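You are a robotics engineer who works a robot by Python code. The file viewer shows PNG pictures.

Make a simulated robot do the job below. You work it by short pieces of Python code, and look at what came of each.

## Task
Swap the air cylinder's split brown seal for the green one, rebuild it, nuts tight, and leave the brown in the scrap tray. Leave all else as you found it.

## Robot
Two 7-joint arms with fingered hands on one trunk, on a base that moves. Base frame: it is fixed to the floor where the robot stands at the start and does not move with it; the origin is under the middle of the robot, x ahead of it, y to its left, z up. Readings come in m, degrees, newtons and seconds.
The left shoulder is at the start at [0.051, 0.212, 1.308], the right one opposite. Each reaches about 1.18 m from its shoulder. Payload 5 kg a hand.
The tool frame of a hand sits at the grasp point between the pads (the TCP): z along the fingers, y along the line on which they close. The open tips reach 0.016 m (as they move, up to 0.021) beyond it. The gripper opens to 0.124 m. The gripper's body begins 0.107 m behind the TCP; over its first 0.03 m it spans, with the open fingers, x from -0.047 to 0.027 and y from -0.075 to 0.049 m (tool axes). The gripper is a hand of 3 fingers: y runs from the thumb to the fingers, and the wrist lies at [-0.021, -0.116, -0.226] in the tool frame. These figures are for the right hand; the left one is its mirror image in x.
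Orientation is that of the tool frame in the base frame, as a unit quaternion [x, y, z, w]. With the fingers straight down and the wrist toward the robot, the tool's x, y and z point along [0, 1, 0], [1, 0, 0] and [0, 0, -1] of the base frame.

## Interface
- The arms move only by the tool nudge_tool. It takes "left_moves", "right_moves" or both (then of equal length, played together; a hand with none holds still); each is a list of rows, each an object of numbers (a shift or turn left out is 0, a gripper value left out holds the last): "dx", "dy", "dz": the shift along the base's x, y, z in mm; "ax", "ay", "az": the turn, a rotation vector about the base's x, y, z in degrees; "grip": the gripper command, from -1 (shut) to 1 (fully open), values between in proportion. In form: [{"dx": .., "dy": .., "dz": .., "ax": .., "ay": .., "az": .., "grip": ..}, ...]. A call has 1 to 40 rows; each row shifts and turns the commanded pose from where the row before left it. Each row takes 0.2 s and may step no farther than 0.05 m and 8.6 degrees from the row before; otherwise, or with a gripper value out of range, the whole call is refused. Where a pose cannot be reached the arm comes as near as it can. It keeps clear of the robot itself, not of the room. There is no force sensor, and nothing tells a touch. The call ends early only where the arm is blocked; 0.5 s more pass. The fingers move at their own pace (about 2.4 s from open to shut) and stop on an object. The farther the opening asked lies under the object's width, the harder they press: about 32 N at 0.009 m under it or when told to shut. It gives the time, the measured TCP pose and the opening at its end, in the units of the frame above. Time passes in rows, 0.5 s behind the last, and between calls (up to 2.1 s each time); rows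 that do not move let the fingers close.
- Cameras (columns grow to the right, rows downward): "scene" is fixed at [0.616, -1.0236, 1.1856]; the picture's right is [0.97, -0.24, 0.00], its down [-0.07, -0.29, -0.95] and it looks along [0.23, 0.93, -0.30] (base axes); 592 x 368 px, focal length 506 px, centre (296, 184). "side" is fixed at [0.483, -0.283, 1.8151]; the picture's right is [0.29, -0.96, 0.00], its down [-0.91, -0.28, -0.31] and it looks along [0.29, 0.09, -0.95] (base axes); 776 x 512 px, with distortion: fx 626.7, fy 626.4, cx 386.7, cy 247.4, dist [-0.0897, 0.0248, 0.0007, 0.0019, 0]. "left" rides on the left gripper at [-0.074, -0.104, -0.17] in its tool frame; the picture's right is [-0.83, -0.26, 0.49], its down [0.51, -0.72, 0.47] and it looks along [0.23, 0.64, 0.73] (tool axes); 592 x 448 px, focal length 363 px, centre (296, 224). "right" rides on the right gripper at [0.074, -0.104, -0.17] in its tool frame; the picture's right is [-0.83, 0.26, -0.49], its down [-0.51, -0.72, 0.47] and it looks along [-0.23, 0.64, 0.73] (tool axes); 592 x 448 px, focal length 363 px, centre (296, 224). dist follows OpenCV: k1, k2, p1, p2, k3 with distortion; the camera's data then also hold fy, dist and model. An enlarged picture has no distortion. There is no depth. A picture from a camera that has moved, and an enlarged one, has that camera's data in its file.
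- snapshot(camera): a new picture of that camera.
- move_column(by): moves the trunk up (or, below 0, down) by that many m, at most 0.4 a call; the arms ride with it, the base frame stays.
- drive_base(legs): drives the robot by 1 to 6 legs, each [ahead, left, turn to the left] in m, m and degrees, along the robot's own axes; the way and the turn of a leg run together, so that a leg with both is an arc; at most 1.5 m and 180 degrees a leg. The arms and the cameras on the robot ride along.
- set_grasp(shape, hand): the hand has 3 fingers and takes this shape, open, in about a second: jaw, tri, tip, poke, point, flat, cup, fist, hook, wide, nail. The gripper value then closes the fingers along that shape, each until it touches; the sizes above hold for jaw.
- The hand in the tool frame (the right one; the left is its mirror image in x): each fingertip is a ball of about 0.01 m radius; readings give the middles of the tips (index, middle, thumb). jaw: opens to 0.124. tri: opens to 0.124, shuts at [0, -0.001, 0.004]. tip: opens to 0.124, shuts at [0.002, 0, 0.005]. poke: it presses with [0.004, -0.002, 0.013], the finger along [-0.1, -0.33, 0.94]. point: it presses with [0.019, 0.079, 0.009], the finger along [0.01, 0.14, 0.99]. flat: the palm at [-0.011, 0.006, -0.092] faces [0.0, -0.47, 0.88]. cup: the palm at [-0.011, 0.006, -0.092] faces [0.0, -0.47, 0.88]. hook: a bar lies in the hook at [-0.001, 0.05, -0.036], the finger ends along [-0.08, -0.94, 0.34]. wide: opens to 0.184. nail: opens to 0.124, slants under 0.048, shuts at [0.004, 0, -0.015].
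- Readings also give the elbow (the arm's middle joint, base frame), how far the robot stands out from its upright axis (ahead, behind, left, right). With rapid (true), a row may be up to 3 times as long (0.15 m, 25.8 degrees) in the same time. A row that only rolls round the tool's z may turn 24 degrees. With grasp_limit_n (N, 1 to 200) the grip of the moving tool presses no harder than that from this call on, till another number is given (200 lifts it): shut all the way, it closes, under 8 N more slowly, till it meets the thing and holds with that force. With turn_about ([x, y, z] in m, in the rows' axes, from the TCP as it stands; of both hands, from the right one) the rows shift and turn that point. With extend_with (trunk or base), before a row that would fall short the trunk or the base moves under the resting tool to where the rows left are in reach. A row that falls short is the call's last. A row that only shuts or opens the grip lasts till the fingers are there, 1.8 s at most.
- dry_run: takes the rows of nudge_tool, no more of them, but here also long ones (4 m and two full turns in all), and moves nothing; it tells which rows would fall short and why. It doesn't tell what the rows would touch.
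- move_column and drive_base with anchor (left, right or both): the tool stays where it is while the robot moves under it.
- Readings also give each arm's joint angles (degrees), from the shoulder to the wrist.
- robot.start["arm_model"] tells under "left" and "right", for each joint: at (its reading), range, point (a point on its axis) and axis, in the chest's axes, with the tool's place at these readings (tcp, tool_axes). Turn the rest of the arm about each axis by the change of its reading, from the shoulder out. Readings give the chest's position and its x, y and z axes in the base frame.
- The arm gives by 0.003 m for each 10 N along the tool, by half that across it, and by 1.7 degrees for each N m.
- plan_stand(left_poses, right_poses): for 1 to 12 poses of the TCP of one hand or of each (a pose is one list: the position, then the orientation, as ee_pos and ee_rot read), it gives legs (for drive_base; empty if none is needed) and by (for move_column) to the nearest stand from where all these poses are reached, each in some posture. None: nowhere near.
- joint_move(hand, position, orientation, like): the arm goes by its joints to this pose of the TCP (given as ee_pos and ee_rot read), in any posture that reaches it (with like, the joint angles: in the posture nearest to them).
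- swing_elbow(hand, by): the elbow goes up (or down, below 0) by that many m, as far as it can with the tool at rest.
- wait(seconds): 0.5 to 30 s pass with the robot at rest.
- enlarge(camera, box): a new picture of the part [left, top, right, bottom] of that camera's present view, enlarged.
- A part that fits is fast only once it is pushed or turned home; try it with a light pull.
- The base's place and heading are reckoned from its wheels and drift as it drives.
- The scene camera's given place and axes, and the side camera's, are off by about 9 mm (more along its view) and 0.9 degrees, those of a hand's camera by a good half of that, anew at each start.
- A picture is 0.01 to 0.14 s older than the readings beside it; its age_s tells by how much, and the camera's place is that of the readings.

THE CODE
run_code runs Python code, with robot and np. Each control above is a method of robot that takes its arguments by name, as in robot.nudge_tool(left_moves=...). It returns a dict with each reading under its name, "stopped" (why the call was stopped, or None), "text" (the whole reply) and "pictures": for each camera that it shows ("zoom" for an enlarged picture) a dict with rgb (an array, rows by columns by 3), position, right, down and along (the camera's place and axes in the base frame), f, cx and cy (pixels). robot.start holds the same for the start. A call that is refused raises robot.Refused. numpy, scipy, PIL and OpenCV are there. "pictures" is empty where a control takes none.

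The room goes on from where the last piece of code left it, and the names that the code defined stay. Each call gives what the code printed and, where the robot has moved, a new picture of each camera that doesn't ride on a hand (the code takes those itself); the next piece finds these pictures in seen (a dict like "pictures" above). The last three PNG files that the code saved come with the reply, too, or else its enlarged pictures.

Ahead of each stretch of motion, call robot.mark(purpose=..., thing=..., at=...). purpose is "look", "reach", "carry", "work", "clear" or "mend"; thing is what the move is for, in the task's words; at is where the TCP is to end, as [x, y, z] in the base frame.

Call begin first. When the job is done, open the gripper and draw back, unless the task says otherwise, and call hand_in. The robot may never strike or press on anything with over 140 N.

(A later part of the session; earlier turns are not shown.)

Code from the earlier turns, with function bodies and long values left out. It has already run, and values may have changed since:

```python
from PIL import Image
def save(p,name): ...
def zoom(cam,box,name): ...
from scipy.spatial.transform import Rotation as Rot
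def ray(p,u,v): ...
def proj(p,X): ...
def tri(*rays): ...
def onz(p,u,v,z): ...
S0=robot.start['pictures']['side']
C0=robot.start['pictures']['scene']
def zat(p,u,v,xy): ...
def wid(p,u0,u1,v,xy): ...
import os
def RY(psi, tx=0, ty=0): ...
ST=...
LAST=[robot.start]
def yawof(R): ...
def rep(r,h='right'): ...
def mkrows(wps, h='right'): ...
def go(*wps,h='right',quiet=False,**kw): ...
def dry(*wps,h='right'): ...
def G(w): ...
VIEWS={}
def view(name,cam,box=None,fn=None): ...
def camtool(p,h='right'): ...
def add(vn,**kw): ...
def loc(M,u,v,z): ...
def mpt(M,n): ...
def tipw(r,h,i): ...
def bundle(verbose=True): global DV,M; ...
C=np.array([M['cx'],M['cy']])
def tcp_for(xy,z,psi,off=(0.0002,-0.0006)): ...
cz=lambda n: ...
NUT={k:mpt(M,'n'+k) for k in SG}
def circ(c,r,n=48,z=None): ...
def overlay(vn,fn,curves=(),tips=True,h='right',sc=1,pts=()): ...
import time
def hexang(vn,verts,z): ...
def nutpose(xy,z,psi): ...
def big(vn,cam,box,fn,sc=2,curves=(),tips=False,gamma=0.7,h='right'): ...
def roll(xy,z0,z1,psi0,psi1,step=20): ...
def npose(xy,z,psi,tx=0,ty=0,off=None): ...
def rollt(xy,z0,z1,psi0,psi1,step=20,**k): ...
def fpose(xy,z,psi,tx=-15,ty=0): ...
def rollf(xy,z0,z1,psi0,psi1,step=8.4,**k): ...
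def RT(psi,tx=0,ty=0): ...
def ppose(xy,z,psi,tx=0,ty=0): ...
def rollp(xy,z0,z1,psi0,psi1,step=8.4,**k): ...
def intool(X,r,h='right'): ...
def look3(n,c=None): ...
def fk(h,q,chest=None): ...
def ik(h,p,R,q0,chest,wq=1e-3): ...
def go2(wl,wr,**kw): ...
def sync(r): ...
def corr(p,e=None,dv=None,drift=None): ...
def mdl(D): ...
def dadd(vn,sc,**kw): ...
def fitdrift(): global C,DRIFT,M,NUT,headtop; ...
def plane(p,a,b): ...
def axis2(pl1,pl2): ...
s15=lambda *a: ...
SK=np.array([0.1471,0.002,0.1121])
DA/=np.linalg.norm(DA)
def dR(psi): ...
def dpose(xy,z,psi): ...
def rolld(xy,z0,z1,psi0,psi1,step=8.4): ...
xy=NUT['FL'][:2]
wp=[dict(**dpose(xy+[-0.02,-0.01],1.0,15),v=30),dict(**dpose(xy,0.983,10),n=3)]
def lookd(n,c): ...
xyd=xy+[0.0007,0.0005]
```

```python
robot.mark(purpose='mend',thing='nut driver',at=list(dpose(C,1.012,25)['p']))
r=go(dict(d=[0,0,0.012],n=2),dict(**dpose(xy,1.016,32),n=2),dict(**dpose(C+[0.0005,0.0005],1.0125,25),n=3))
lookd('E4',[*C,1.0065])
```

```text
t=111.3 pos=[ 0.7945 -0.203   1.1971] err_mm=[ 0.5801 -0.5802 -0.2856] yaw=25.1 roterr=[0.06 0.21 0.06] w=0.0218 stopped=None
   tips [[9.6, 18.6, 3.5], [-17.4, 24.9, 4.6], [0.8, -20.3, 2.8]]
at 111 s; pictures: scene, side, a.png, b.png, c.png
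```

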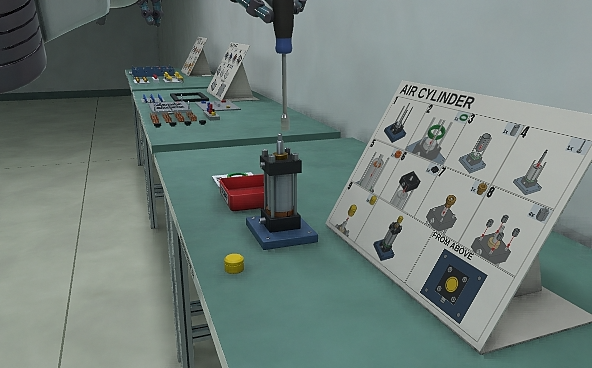

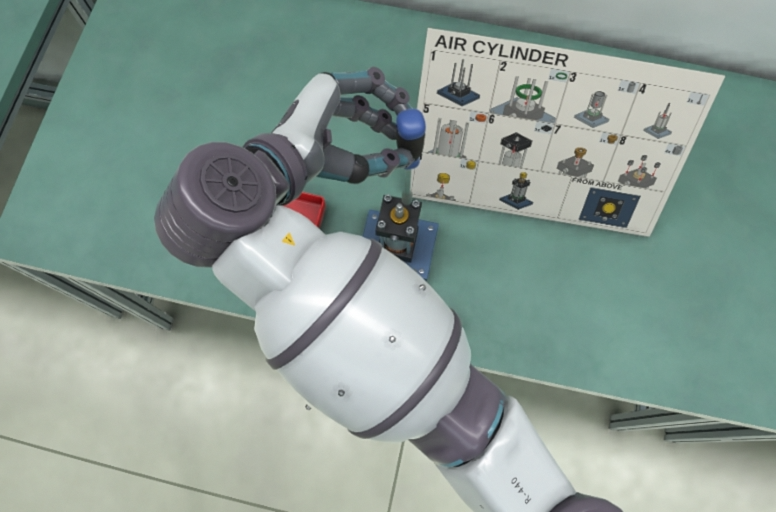

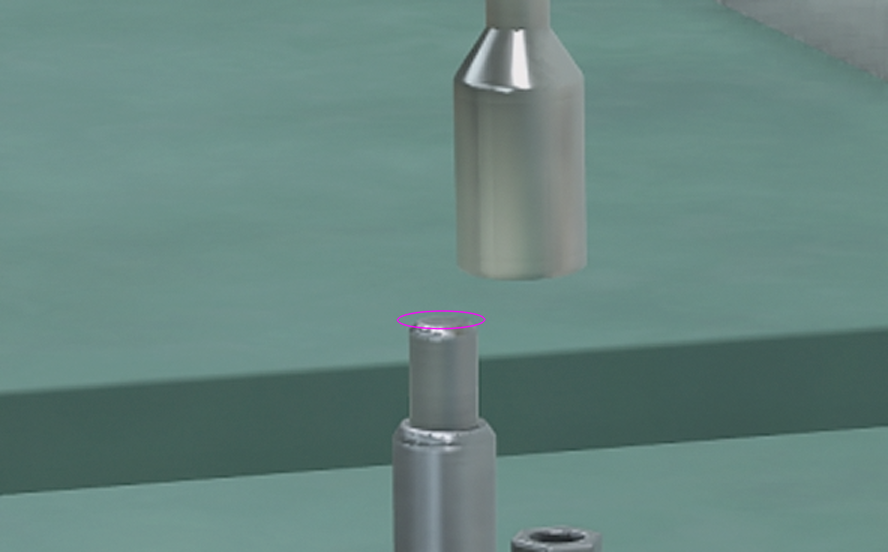

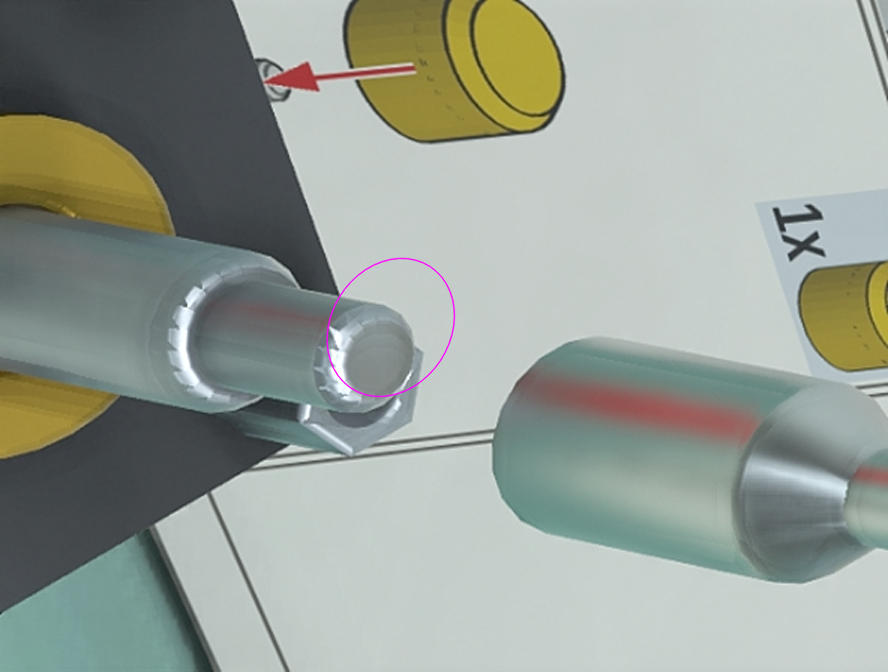

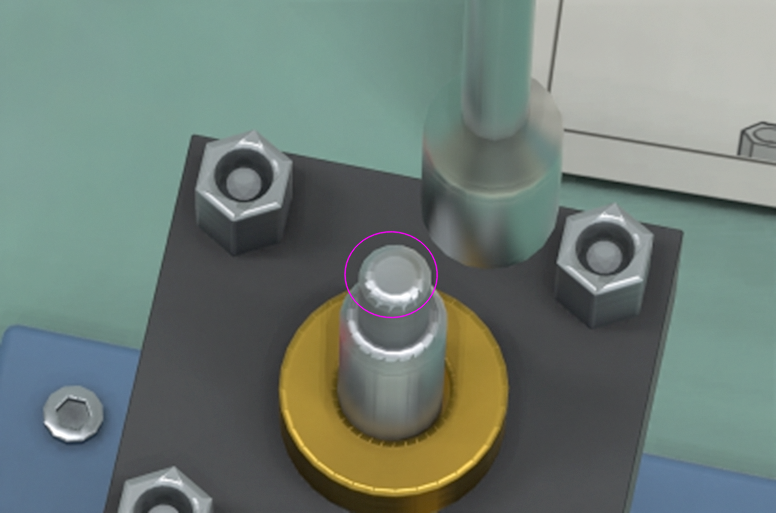

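```python
X,e=tri(ray(cz('E4z'),*s15(521,266)),ray(cz('E4s'),489,203)); print(X,e,intool(X,LAST[0]))
RT_,e=tri(ray(cz('E4z'),*s15(444,320)),ray(cz('E4s'),396,272)); print('rod tip',RT_,e)
cmd=ST['right']; SK=cmd['R'].inv().apply(X-cmd['p']); DA=SK-[0,0.0005,0.005]; DA/=np.linalg.norm(DA); print(SK,DA)
r=go(dict(**dpose(RT_[:2],RT_[2]+0.003,25),n=4))
lookd('E5',RT_)
```

```text
[ 0.8047 -0.2152  1.014 ] [0.3, 0.3] [0.1392 0.0051 0.1198]
rod tip [ 0.7972 -0.2072  1.0065] [0.0, 0.0]
[0.1393 0.0049 0.1203] [0.7701 0.0242 0.6374]
t=112.4 pos=[ 0.7961 -0.2059  1.1915] err_mm=[ 0.9151 -2.0085 -2.0454] yaw=25.2 roterr=[-0.27 -0.05  0.13] w=0.0218 stopped=None
   tips [[9.6, 18.6, 3.5], [-17.4, 24.9, 4.6], [0.3, -19.5, 2.0]]
at 112 s; pictures: scene, side, a.png, b.png, c.png
```

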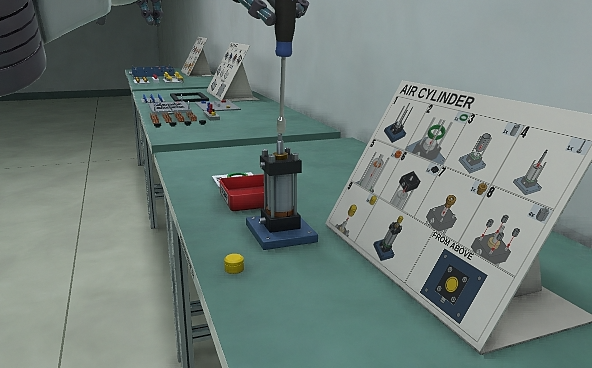

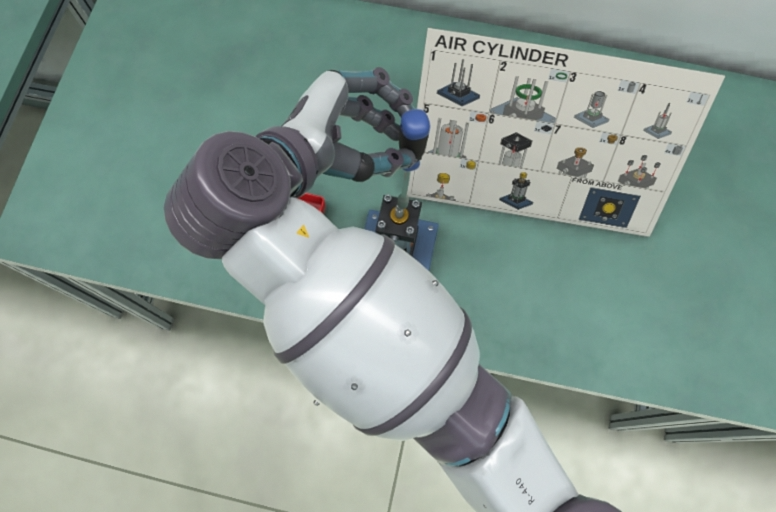

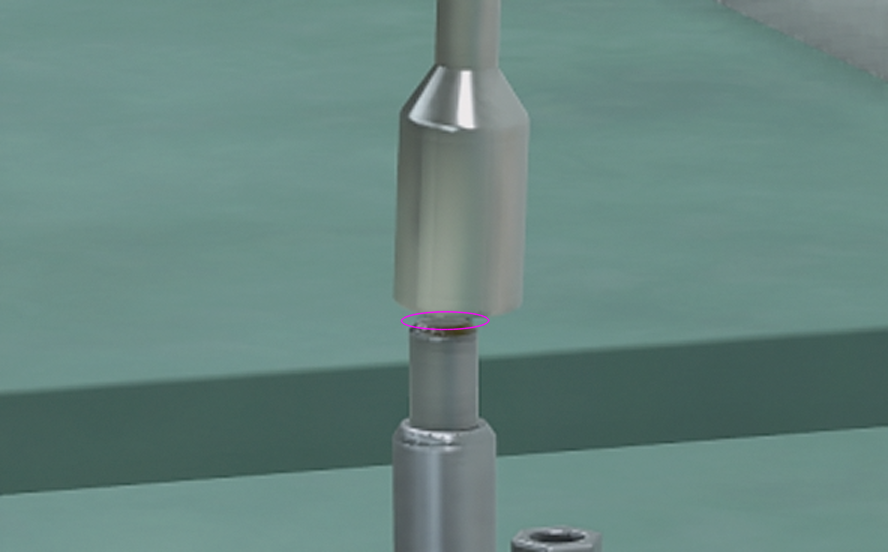

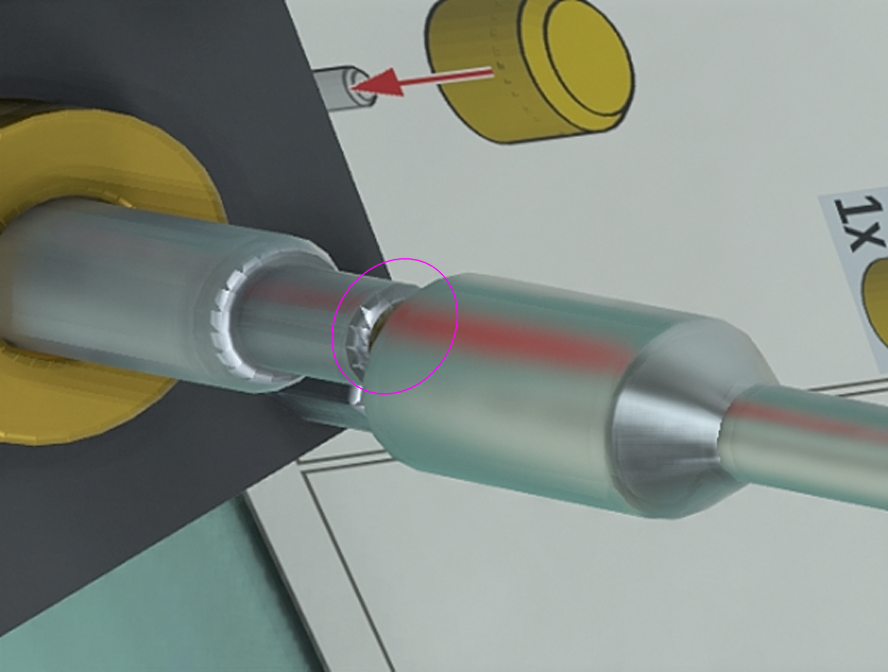

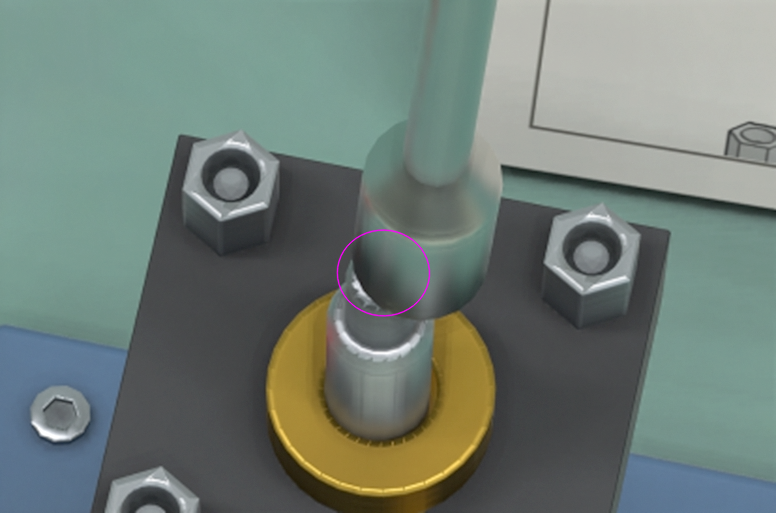

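```python
def updrv(X,d):
    global SK,DA
    cmd=ST['right']; SK=cmd['R'].inv().apply(X-cmd['p']); DA=cmd['R'].inv().apply(d); print('SK',SK,'DA',DA)
X,e=tri(ray(cz('E5z'),*s15(458,303)),ray(cz('E5s'),420,256)); 
d=axis2(plane(cz('E5z'),s15(458.5,295),s15(469,0)),plane(cz('E5s'),(421,250),(461,0))); print(X,e,d)
updrv(X,d)
r=go(dict(**dpose(RT_[:2],RT_[2]+0.002,25),n=3))
lookd('E6',RT_)
```

```text
[ 0.7986 -0.2107  1.0093] [0.5, 0.5] [-0.0359  0.0334 -0.9988]
SK [0.1371 0.0046 0.1233] DA [0.7985 0.0057 0.602 ]
t=113.5 pos=[ 0.7898 -0.1962  1.1914] err_mm=[ 2.592  -1.9494 -0.7815] yaw=25.3 roterr=[-0.1   0.14  0.32] w=0.0218 stopped=None
   tips [[9.6, 18.6, 3.5], [-17.4, 24.9, 4.6], [0.3, -19.5, 2.0]]
at 113 s; pictures: scene, side, a.png, b.png, c.png
```

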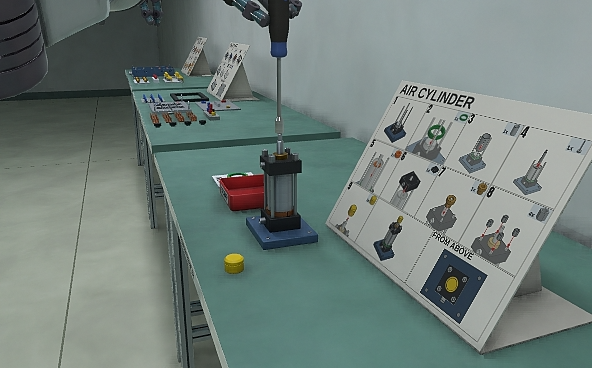

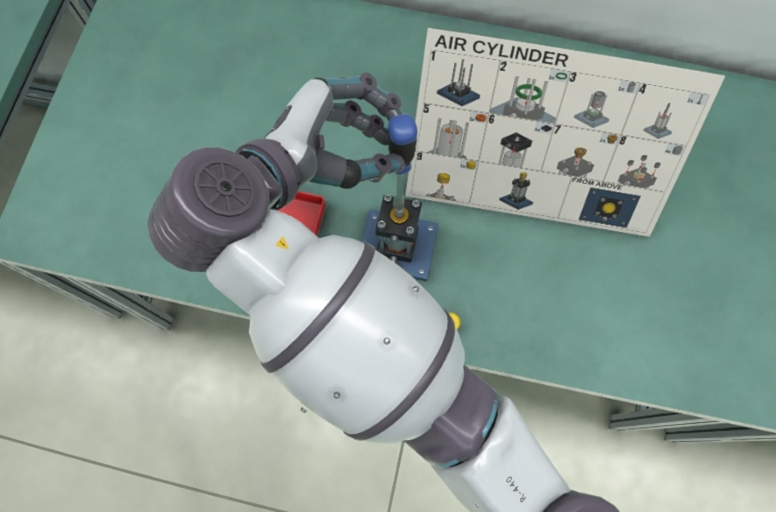

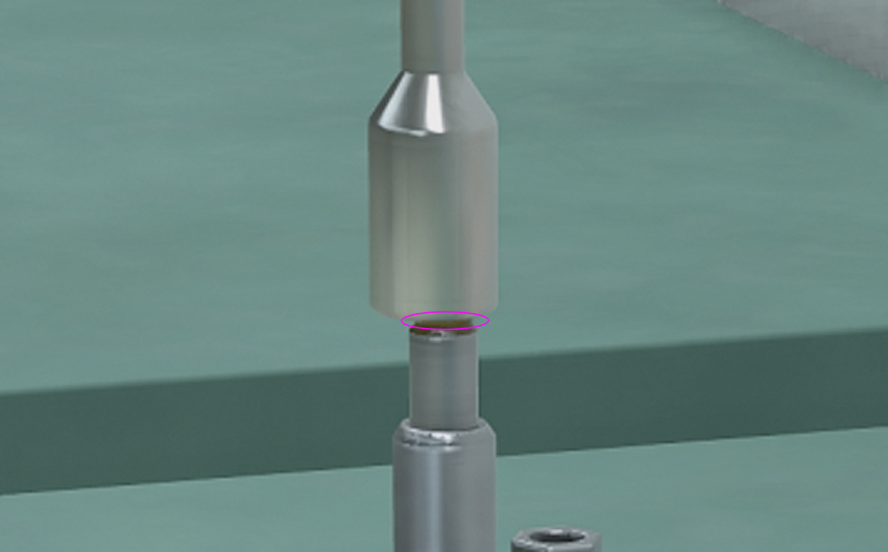

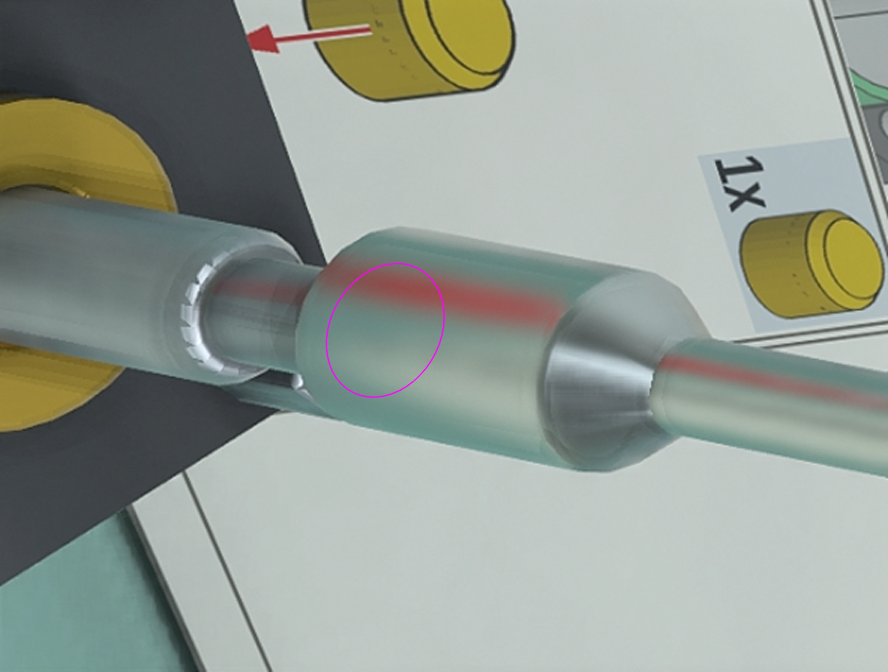

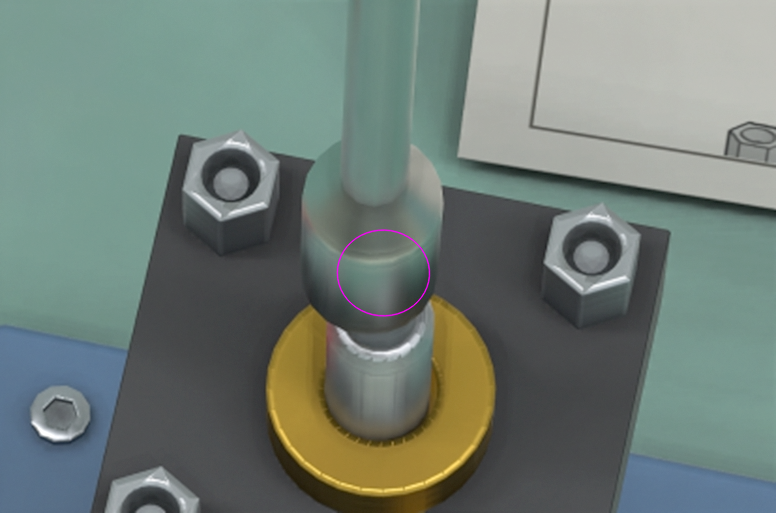

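```python
r=go(dict(d=[0.0009,-0.00125,-0.0005]),dict(n=1),dict(d=[0,0,-0.0045],n=3))
lookd('E7',RT_)
```

```text
t=114.8 pos=[ 0.7889 -0.1983  1.1866] err_mm=[ 0.792  -2.7994 -0.5815] yaw=25.2 roterr=[-0.06  0.11  0.23] w=0.0221 stopped=None
   tips [[9.7, 17.1, 4.2], [-16.6, 24.8, 4.9], [0.3, -19.5, 2.0]]
at 115 s; pictures: scene, side, a.png, b.png, c.png
```

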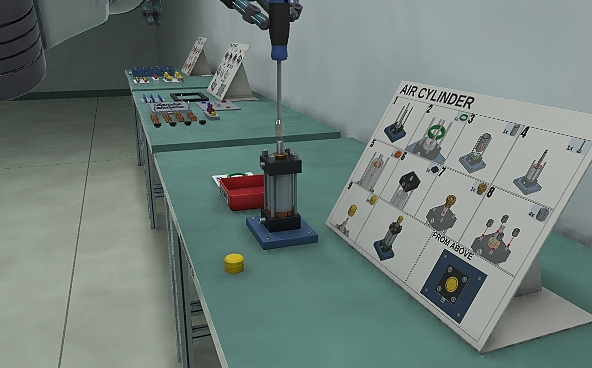

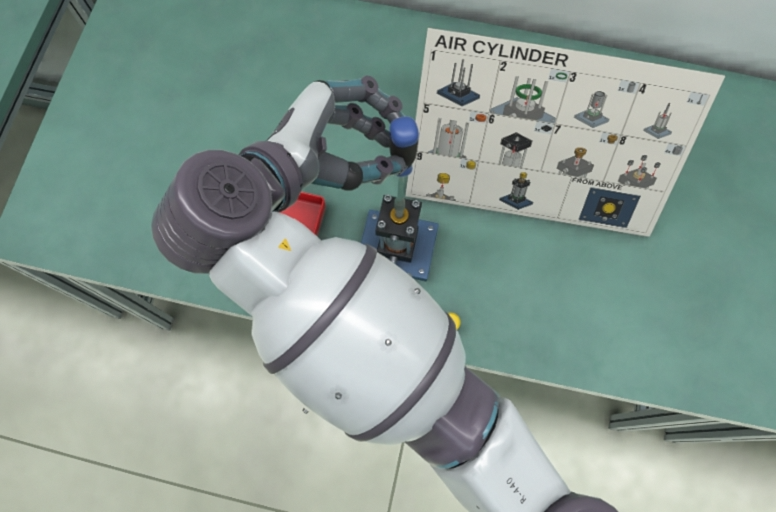

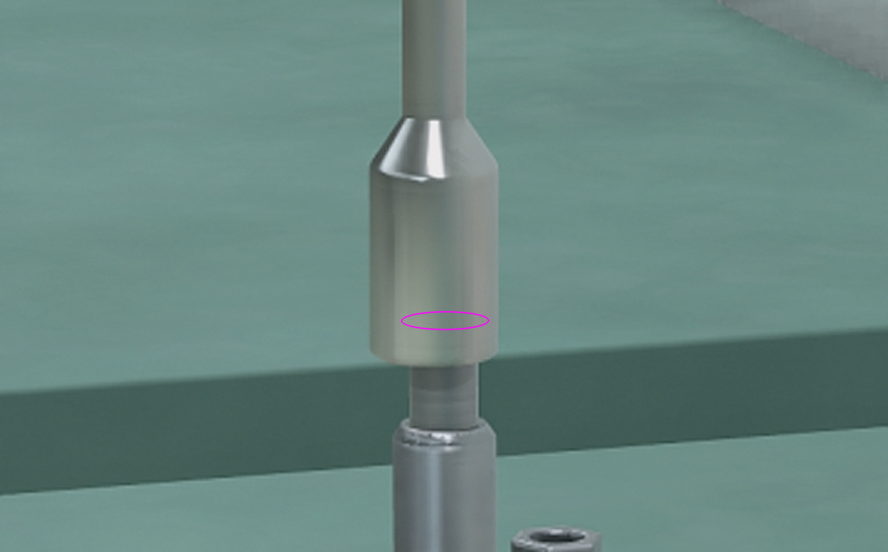

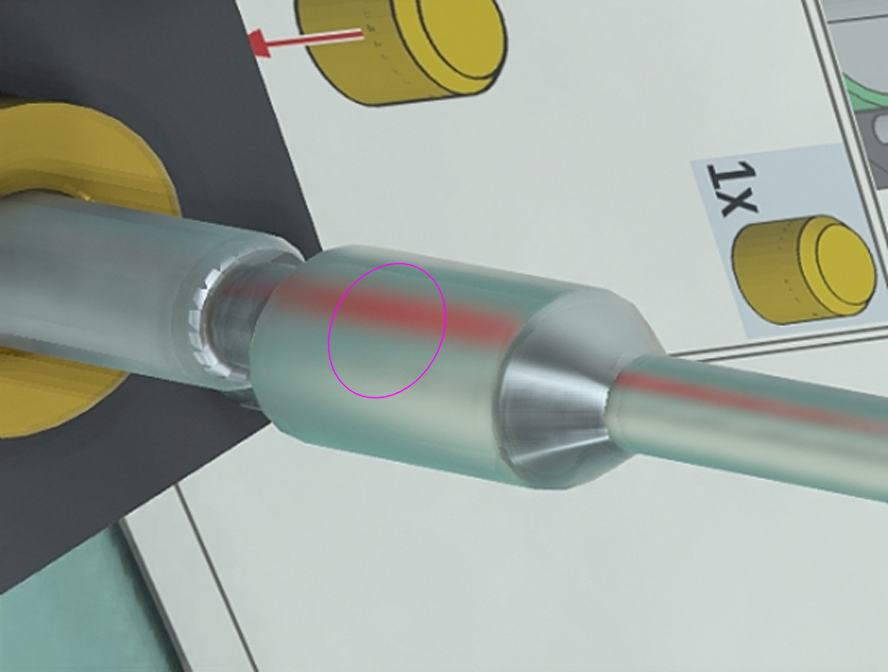

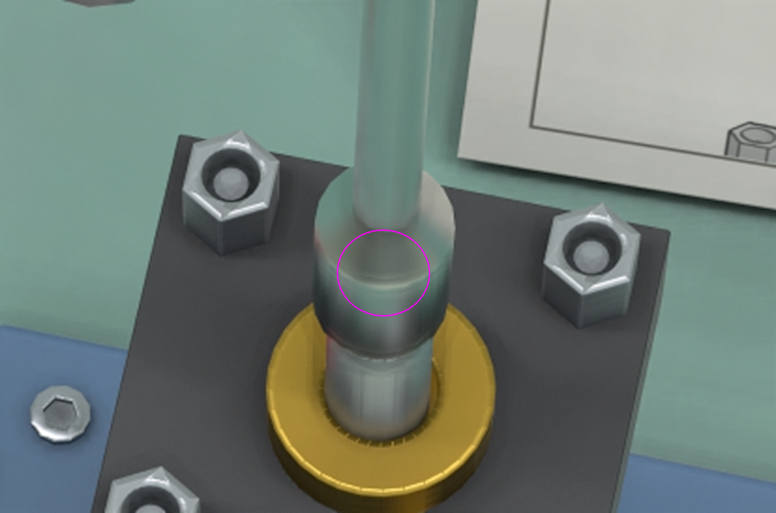

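```python
from scipy.ndimage import gaussian_filter, map_coordinates
def zoom_at(cam,pts,margin=8,minw=60,name=None):
    base=corr(dict(C0 if cam=='scene' else S0,cam=cam)) if cam in('scene','side') else corr(dict(robot.snapshot(camera=cam)['pictures'][cam],cam=cam))
    H,W=base['rgb'].shape[:2]; uv=proj(base,np.array(pts)); lo=uv.min(0)-margin; hi=uv.max(0)+margin; c=(lo+hi)/2
    w=max(hi[0]-lo[0],(hi[1]-lo[1])*W/H,minw); w=min(w,W); h=w*H/W
    u=np.clip(c[0],w/2,W-w/2); v=np.clip(c[1],h/2,H-h/2)
    name=name or 'z_'+cam; view(name,cam,[u-w/2,v-h/2,u+w/2,v+h/2]); return name
def grads(q,s=1.2):
    im=np.sqrt(q['rgb'].astype(float)/255)
    return [gaussian_filter(im[...,k],s,order=(0,1)) for k in range(3)],[gaussian_filter(im[...,k],s,order=(1,0)) for k in range(3)]
def edge_score(q,g,P,up,segs,cap=0.02):
    view_=P-q['position']; n=np.cross(up,view_); n/=np.linalg.norm(n); tot=0
    for s0,s1,rr,wt in segs:
        s=np.linspace(s0,s1,24)[:,None]
        for sg in(-1,1):
            uv=proj(q,P+s*up+sg*rr*n); t=uv[-1]-uv[0]; t/=np.linalg.norm(t); co=[uv[:,1]-0.5,uv[:,0]-0.5]
            m=np.sqrt(sum((map_coordinates(g[0][k],co,order=1)*t[1]-map_coordinates(g[1][k],co,order=1)*t[0])**2 for k in range(3)))
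            tot+=wt*np.mean(np.sqrt(np.minimum(m,3*cap)/cap))
    return tot
def fit_axis(P,up,segs,cams=('scene','side'),rng=0.006,trng=0.07,show='a.png',L=None,names=None):
    # P: a point of the axis (s=0), up: its direction; segs: (from, to, radius, weight) along it
    P=np.array(P,float); up=np.array(up,float); L=L or max(s[1] for s in segs); pls=[]; ims=[]; scs=[]
    for j,cam in enumerate(cams):
        vn=names[j] if names else zoom_at(cam,[P+up*(min(s[0] for s in segs)-0.014),P+up*L],margin=10); q=cz(vn); g=grads(q)
        n=np.cross(up,P-q['position']); n/=np.linalg.norm(n); a=b=0
        for ra,rb,k in((rng,trng,25),(rng/8,trng/8,9),(rng/30,trng/30,7)):
            best=max((edge_score(q,g,P+aa*n,(up+bb*n)/np.linalg.norm(up+bb*n),segs),aa,bb) for aa in a+np.linspace(-ra,ra,k) for bb in b+np.linspace(-rb,rb,k if k<20 else 13))
            _,a,b=best
        P1=P+a*n; nn=np.cross(P1-q['position'],up+b*n); pls.append((q['position'],nn/np.linalg.norm(nn))); ims.append(vn); scs.append(round(best[0],2))
    N=np.array([p[1] for p in pls]); d=np.linalg.svd(N)[2][-1]; d*=np.sign(d@up)
    X=np.linalg.lstsq(np.vstack([N,up]),np.r_[[p[1]@p[0] for p in pls],up@P],rcond=None)[0]
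    if show:
        tiles=[]
        for vn in ims:
            q=cz(vn); n=np.cross(d,X-q['position']); n/=np.linalg.norm(n)
            cu=[np.array([X+s0*d+sg*rr*n,X+s1*d+sg*rr*n]) for s0,s1,rr,_ in segs for sg in(-1,1)]+[circ(X,segs[0][2])]+SHOW_EXTRA
            VIEWS[vn]['rgb']=(255*(VIEWS[vn]['rgb']/255.)**0.8).astype('uint8'); overlay(vn,'_t.png',cu,tips=False); im=Image.open('_t.png'); w,h=im.size
            tiles.append(np.asarray(im.crop((int(w/2-h*0.45),0,int(w/2+h*0.45),h)).resize((414,460),Image.LANCZOS)))
        os.remove('_t.png'); Image.fromarray(np.hstack(tiles)).save(show)
    return X,d,scs
SHOW_EXTRA=[]
DSEG=[(0.002,0.021,0.00735,1.0),(0.031,0.07,0.00365,1.0)]
def meas_drv(target=None,**k):
    cmd=ST['right']; P=cmd['p']+cmd['R'].apply(SK); up=-cmd['R'].apply(DA)
    X,d,sc=fit_axis(P,up,DSEG,**k)
    print('socket',X,'lean deg',np.degrees(d[:2]).round(2),'score',sc,'' if target is None else f'off target mm {((X-target)*1000).round(2)}')
    return X,d
t0=time.time(); X,d=meas_drv(RT_); print(time.time()-t0)
```

```text
socket [ 0.796  -0.2074  1.0035] lean deg [ 0.21 -0.38] score [np.float64(5.68), np.float64(5.0)] off target mm [-1.17 -0.21 -3.  ]
3.100512742996216
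at 115 s; pictures: a.png
```

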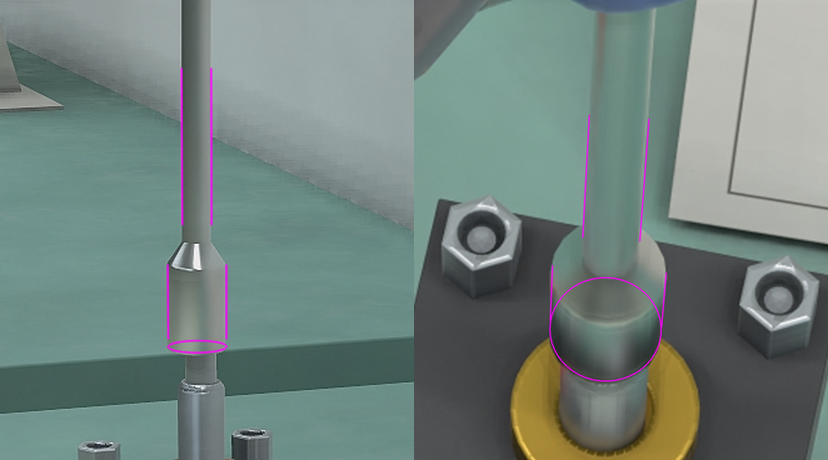

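```python
updrv(X-[0,0,0.0005],-d)
robot.mark(purpose='carry',thing='nut driver',at=list(dpose(xy,0.976,12)['p']))
r=go(dict(d=[0,0,0.009],n=2),dict(**dpose(xy,1.008,15),n=2),dict(**dpose(xy,0.9765,12),n=4))
SHOW_EXTRA=[circ(NUT['FL'],0.0047)]
X,d=meas_drv(NUT['FL'])
top=X+d*0.218
vn=zoom_at('scene',[top+[0,0,0.02],top-[0,0,0.02]],minw=50,name='hs'); overlay('hs','b.png',[np.array([top,top+d*0.02])],tips=False)
vn=zoom_at('side',[top+[0,0,0.02],top-[0,0,0.02]],minw=70,name='hd'); overlay('hd','c.png',[np.array([top,top+d*0.02])],tips=False)
```

```text
SK [0.1386 0.0032 0.1222] DA [0.803  0.0052 0.5959]
t=116.8 pos=[ 0.7697 -0.1754  1.1594] err_mm=[ 0.967  -2.4129 -1.1835] yaw=12.2 roterr=[ 0.15 -0.07  0.16] w=0.0221 stopped=None
   tips [[10.4, 16.8, 4.4], [-16.3, 23.9, 4.1], [0.3, -19.5, 2.0]]
socket [ 0.7751 -0.189   0.9765] lean deg [0.06 0.56] score [np.float64(5.69), np.float64(4.57)] off target mm [ 0.96 -1.31  2.23]
at 117 s; pictures: scene, side, a.png, b.png, c.png
```

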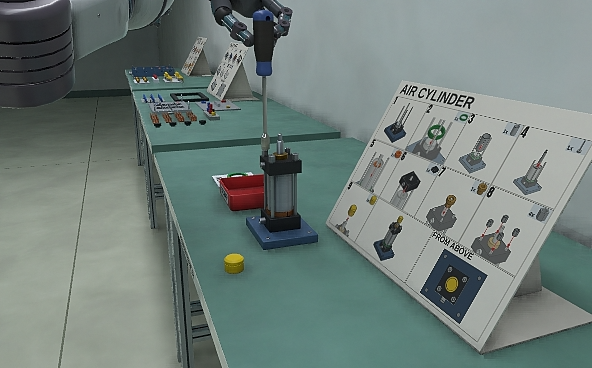

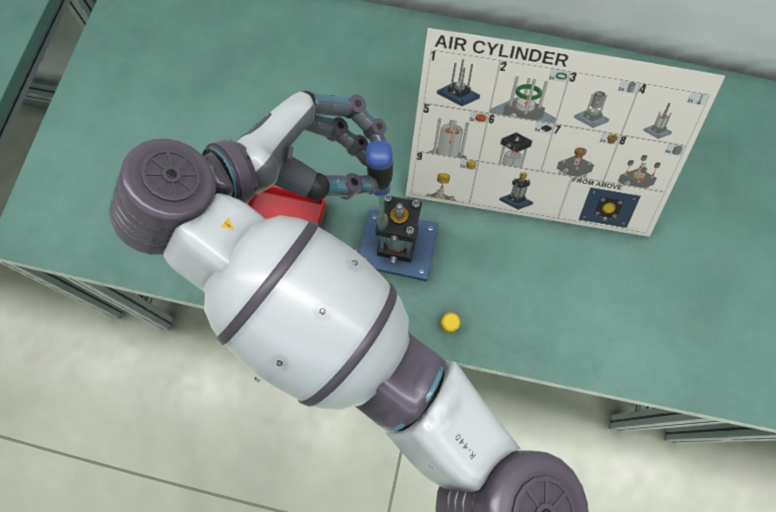

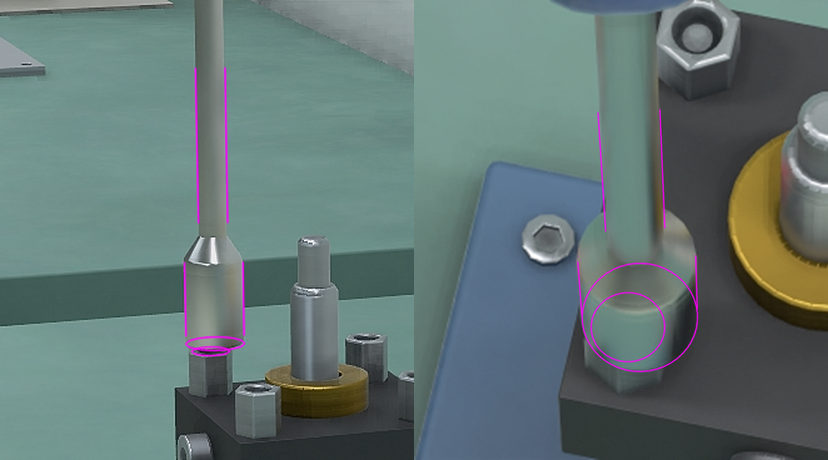

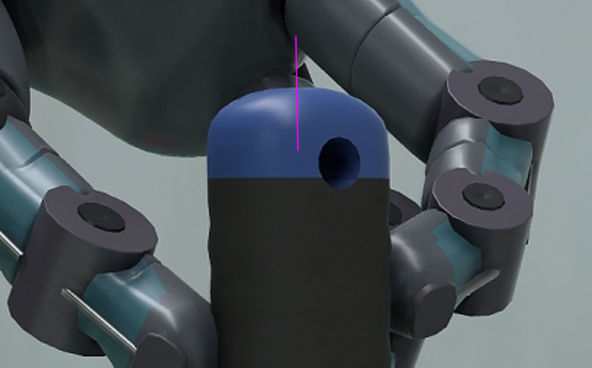

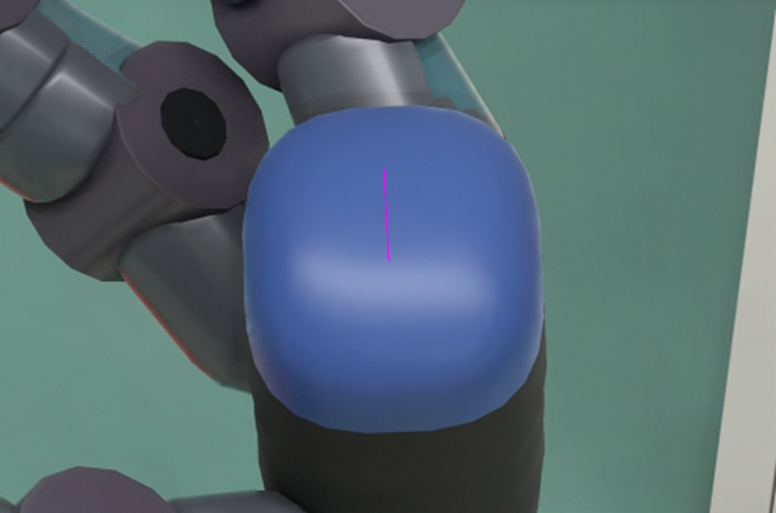

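```python
q=cz('L1y'); ax=np.array([np.cos(np.radians(98)),np.sin(np.radians(98)),-0.045]); ax/=np.linalg.norm(ax)
o,dd=ray(q,429/1.5,396/1.5); P0=o+dd*(0.8314-o[2])/dd[2]
e1=np.cross(ax,[0,0,1]); e1/=np.linalg.norm(e1); e2=np.cross(e1,ax); V=[]
for u,v in [(365,392),(398,352),(461,358),(491,402),(457,440),(394,437)]:
    o,dd=ray(q,u/1.5,v/1.5); P=o+dd*((P0-o)@ax)/(dd@ax)-P0; V.append([P@e1,P@e2])
V=np.array(V); V-=V.mean(0); print(np.degrees(np.arctan2(V[:,1],V[:,0])).round(1),np.linalg.norm(V,axis=1)*1000)
vn=zoom_at('side',[NUT['FR'],NUT['BR'],NUT['BL']],minw=50,name='nn')
def hexc(c,ang,af=0.0095):
    t=np.radians(ang+30+60*np.arange(7)); rr=af/2/np.cos(np.pi/6); return np.stack([c[0]+rr*np.cos(t),c[1]+rr*np.sin(t),np.full(7,c[2])],1)
overlay('nn','a.png',[hexc(NUT[k]-[0,0,0.0003],41) for k in NUT],tips=False,sc=1.3)
```

```text
[  40.4  101.3  161.  -139.6  -79.5  -19.3] [5.6366 5.6918 5.6487 5.7067 5.5391 5.8241]
at 117 s; pictures: a.png
```

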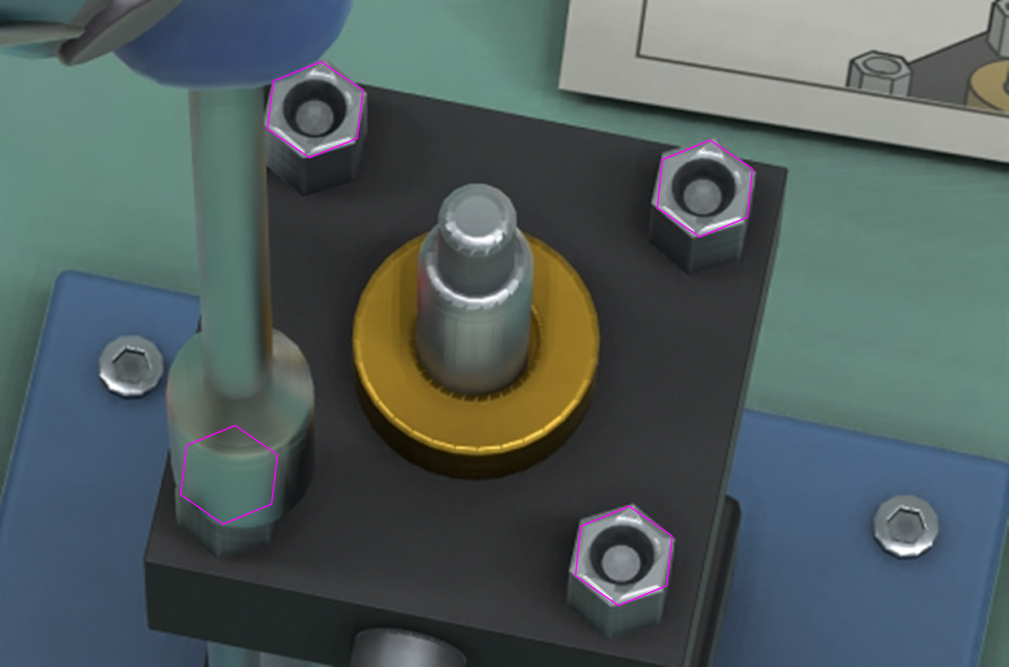

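```python
updrv(X,-d)
def servo(target,tol=0.00025,n=4,gain=0.9):
    for i in range(n):
        X,d=meas_drv(target); e=(target-X)[:2]
        if np.linalg.norm(e)<tol: break
        if i<n-1: go(dict(d=[e[0]*gain,e[1]*gain,0]),quiet=True)
    return X,d
r=go(*rolld(xy,0.9765,0.9762,12,35,8))
X,d=servo(NUT['FL'])
```

```text
SK [0.1377 0.0039 0.1234] DA [0.7974 0.0021 0.6035]
t=117.8 pos=[ 0.763  -0.1793  1.1585] err_mm=[ 0.4603 -2.1193 -1.9254] yaw=35.2 roterr=[-0.01 -0.01  0.15] w=0.0221 stopped=None
   tips [[10.4, 16.8, 4.4], [-16.3, 23.9, 4.1], [0.3, -19.5, 2.0]]
socket [ 0.7734 -0.1902  0.9762] lean deg [0.15 0.09] score [np.float64(5.76), np.float64(5.67)] off target mm [-0.73 -2.49  1.93]
socket [ 0.7744 -0.1877  0.9762] lean deg [ 0.21 -0.02] score [np.float64(5.8), np.float64(5.06)] off target mm [0.24 0.06 1.93]
at 118 s; pictures: scene, side, a.png
```

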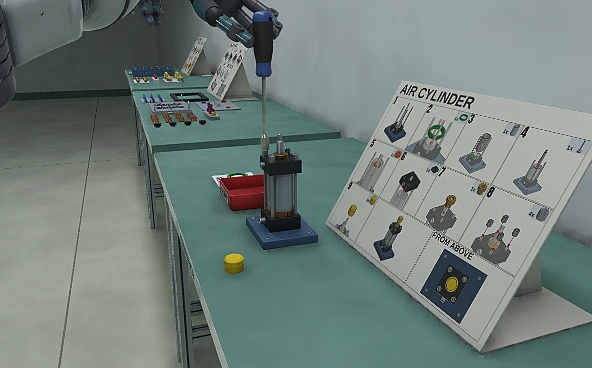

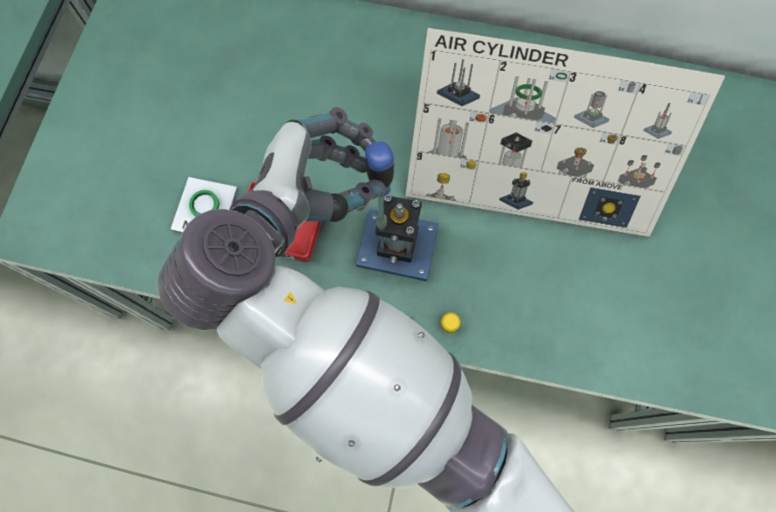

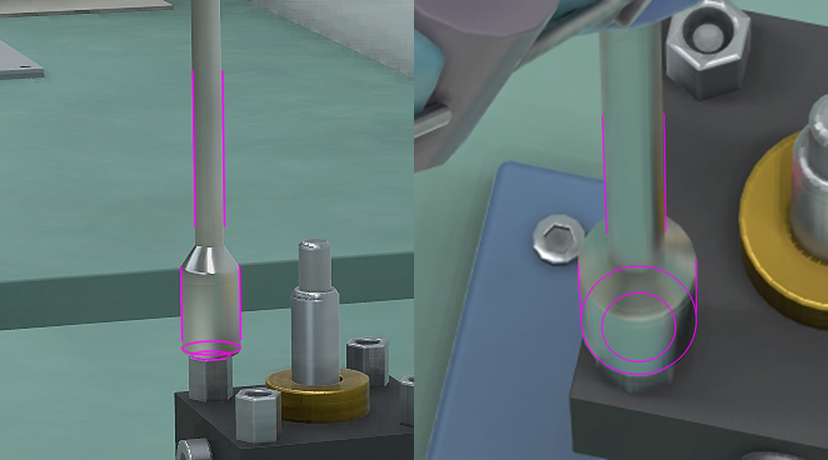

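```python
robot.mark(purpose='work',thing='front-left nut',at=list(ST['right']['p']-[0,0,0.01]))
r=go(dict(d=[-0.0002,0,-0.0045],n=4))
def sock_close(c,fn='a.png'):
    tiles=[]
    for cam,w in(('scene',40),('side',44)):
        vn=zoom_at(cam,[np.array(c)+[0,0,0.003]],minw=w); VIEWS[vn]['rgb']=(255*(VIEWS[vn]['rgb']/255.)**0.75).astype('uint8')
        overlay(vn,'_t.png',[circ(c,0.00735)],tips=False); im=Image.open('_t.png'); W,H=im.size
        tiles.append(np.asarray(im.crop((int(W/2-H/2),0,int(W/2+H/2),H)).resize((420,420),Image.LANCZOS)))
    os.remove('_t.png'); Image.fromarray(np.hstack(tiles)).save(fn)
X,d=meas_drv(NUT['FL'],show=None); sock_close(NUT['FL'])
```

```text
t=119.3 pos=[ 0.7644 -0.1752  1.1564] err_mm=[ 1.4073 -0.2626  0.4746] yaw=35.1 roterr=[ 0.05 -0.22  0.08] w=0.0218 stopped=None
   tips [[9.2, 16.4, 4.2], [-16.3, 23.9, 4.1], [0.3, -19.5, 2.0]]
socket [ 0.7747 -0.187   0.9717] lean deg [-0.15  0.34] score [np.float64(5.56), np.float64(4.62)] off target mm [ 0.56  0.75 -2.57]
at 119 s; pictures: scene, side, a.png
```

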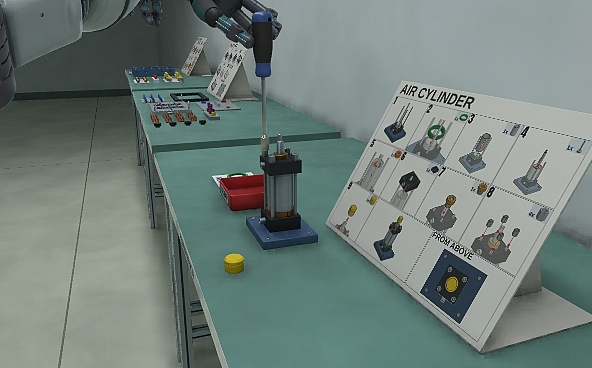

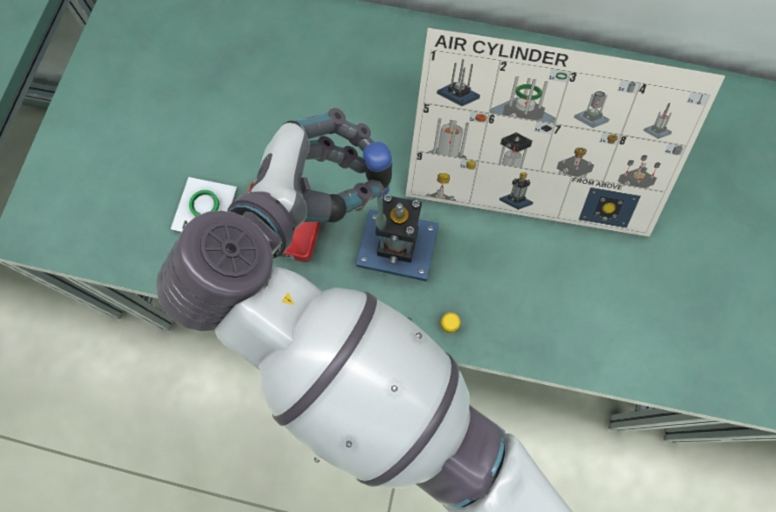

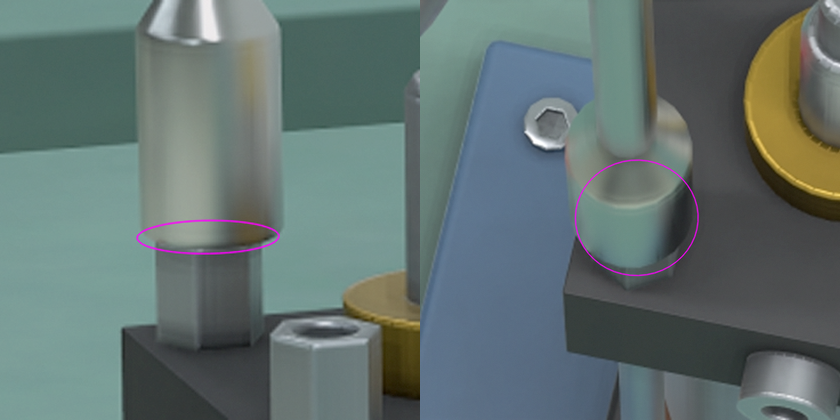

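```python
def drv_height(X,d):
    q=cz('z_scene'); g=grads(q); n=np.cross(d,X-q['position']); n/=np.linalg.norm(n); f=np.cross(n,d); f*=np.sign(f@(q['position']-X))
    def along(pts):
        uv=proj(q,pts); t=np.gradient(uv,axis=0); t/=np.linalg.norm(t,axis=1)[:,None]; co=[uv[:,1]-0.5,uv[:,0]-0.5]
        m=np.sqrt(sum((map_coordinates(g[0][k],co,order=1)*t[:,1]-map_coordinates(g[1][k],co,order=1)*t[:,0])**2 for k in range(3))); return np.mean(np.sqrt(np.minimum(m,.06)/.02))
    k=np.linspace(0.1,0.9,12)[:,None]
    def sc(s): return sum(along(X+d*(s+0.0218+k*0.0062)+sg*n*(0.00735-k*0.0037)) for sg in(-1,1))
    ss=np.arange(-0.008,0.008,0.0001); return X+d*ss[np.argmax([sc(s) for s in ss])]
def meas_drv(target=None,**k):
    cmd=ST['right']; P=cmd['p']+cmd['R'].apply(SK); up=-cmd['R'].apply(DA)
    X,d,sc=fit_axis(P,up,DSEG,**k); X=drv_height(X,d)
    print('socket',X,'lean',np.degrees(d[:2]).round(2),'score',np.round(sc,1),'' if target is None else f'off mm {((X-target)*1000).round(2)}')
    return X,d
X,d=meas_drv(NUT['FL'],show=None)
r=go(dict(d=[-0.0006,-0.0008,0]),dict(n=2))
X,d=meas_drv(NUT['FL'],show=None); sock_close(NUT['FL'])
```

```text
socket [ 0.7747 -0.1869  0.9743] lean [-0.15  0.34] score [5.6 4.6] off mm [0.55 0.77 0.03]
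t=120.0 pos=[ 0.7649 -0.1766  1.1573] err_mm=[ 2.5073 -0.8626  1.3746] yaw=35.2 roterr=[ 0.09 -0.36  0.15] w=0.0216 stopped=None
   tips [[9.2, 16.4, 4.2], [-16.3, 23.9, 4.1], [0.3, -19.5, 2.0]]
socket [ 0.7747 -0.187   0.9743] lean [-0.18 -0.05] score [5.6 4.5] off mm [0.53 0.68 0.03]
at 120 s; pictures: scene, side, a.png
```

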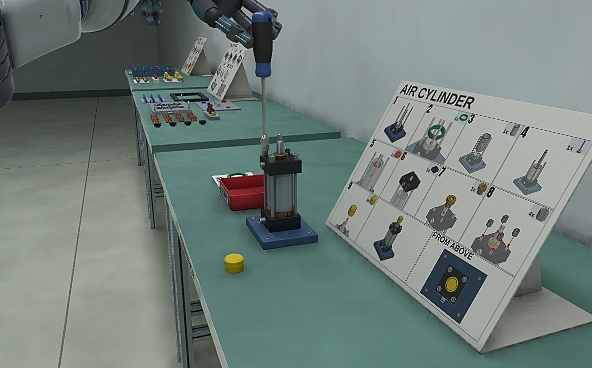

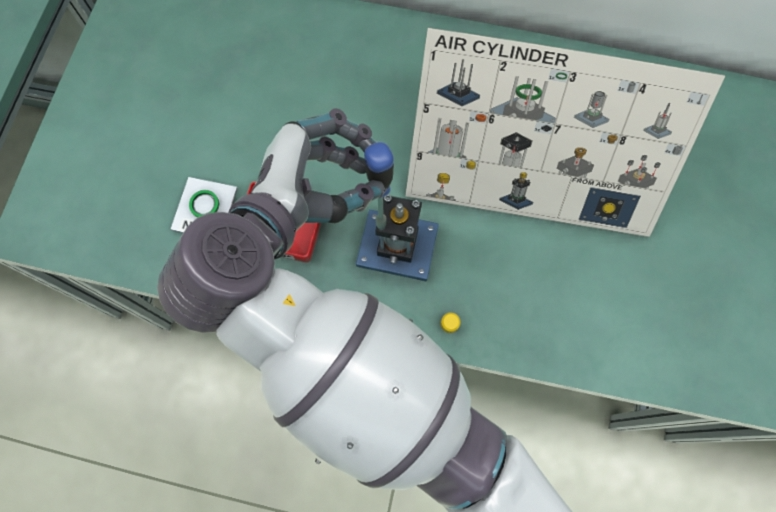

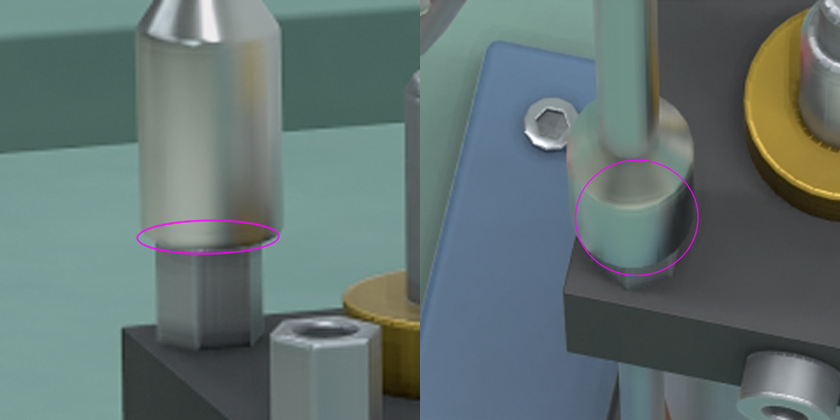

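```python
r=go(dict(d=[0,0,0.003]),dict(n=2),quiet=True)
X,d=meas_drv(NUT['FL'],show=None)
```

```text
socket [ 0.7747 -0.187   0.9743] lean [-0.12 -0.22] score [5.7 4.8] off mm [0.54 0.69 0.03]
at 121 s; pictures: scene, side, 318_zoom.png, 319_zoom.png
```

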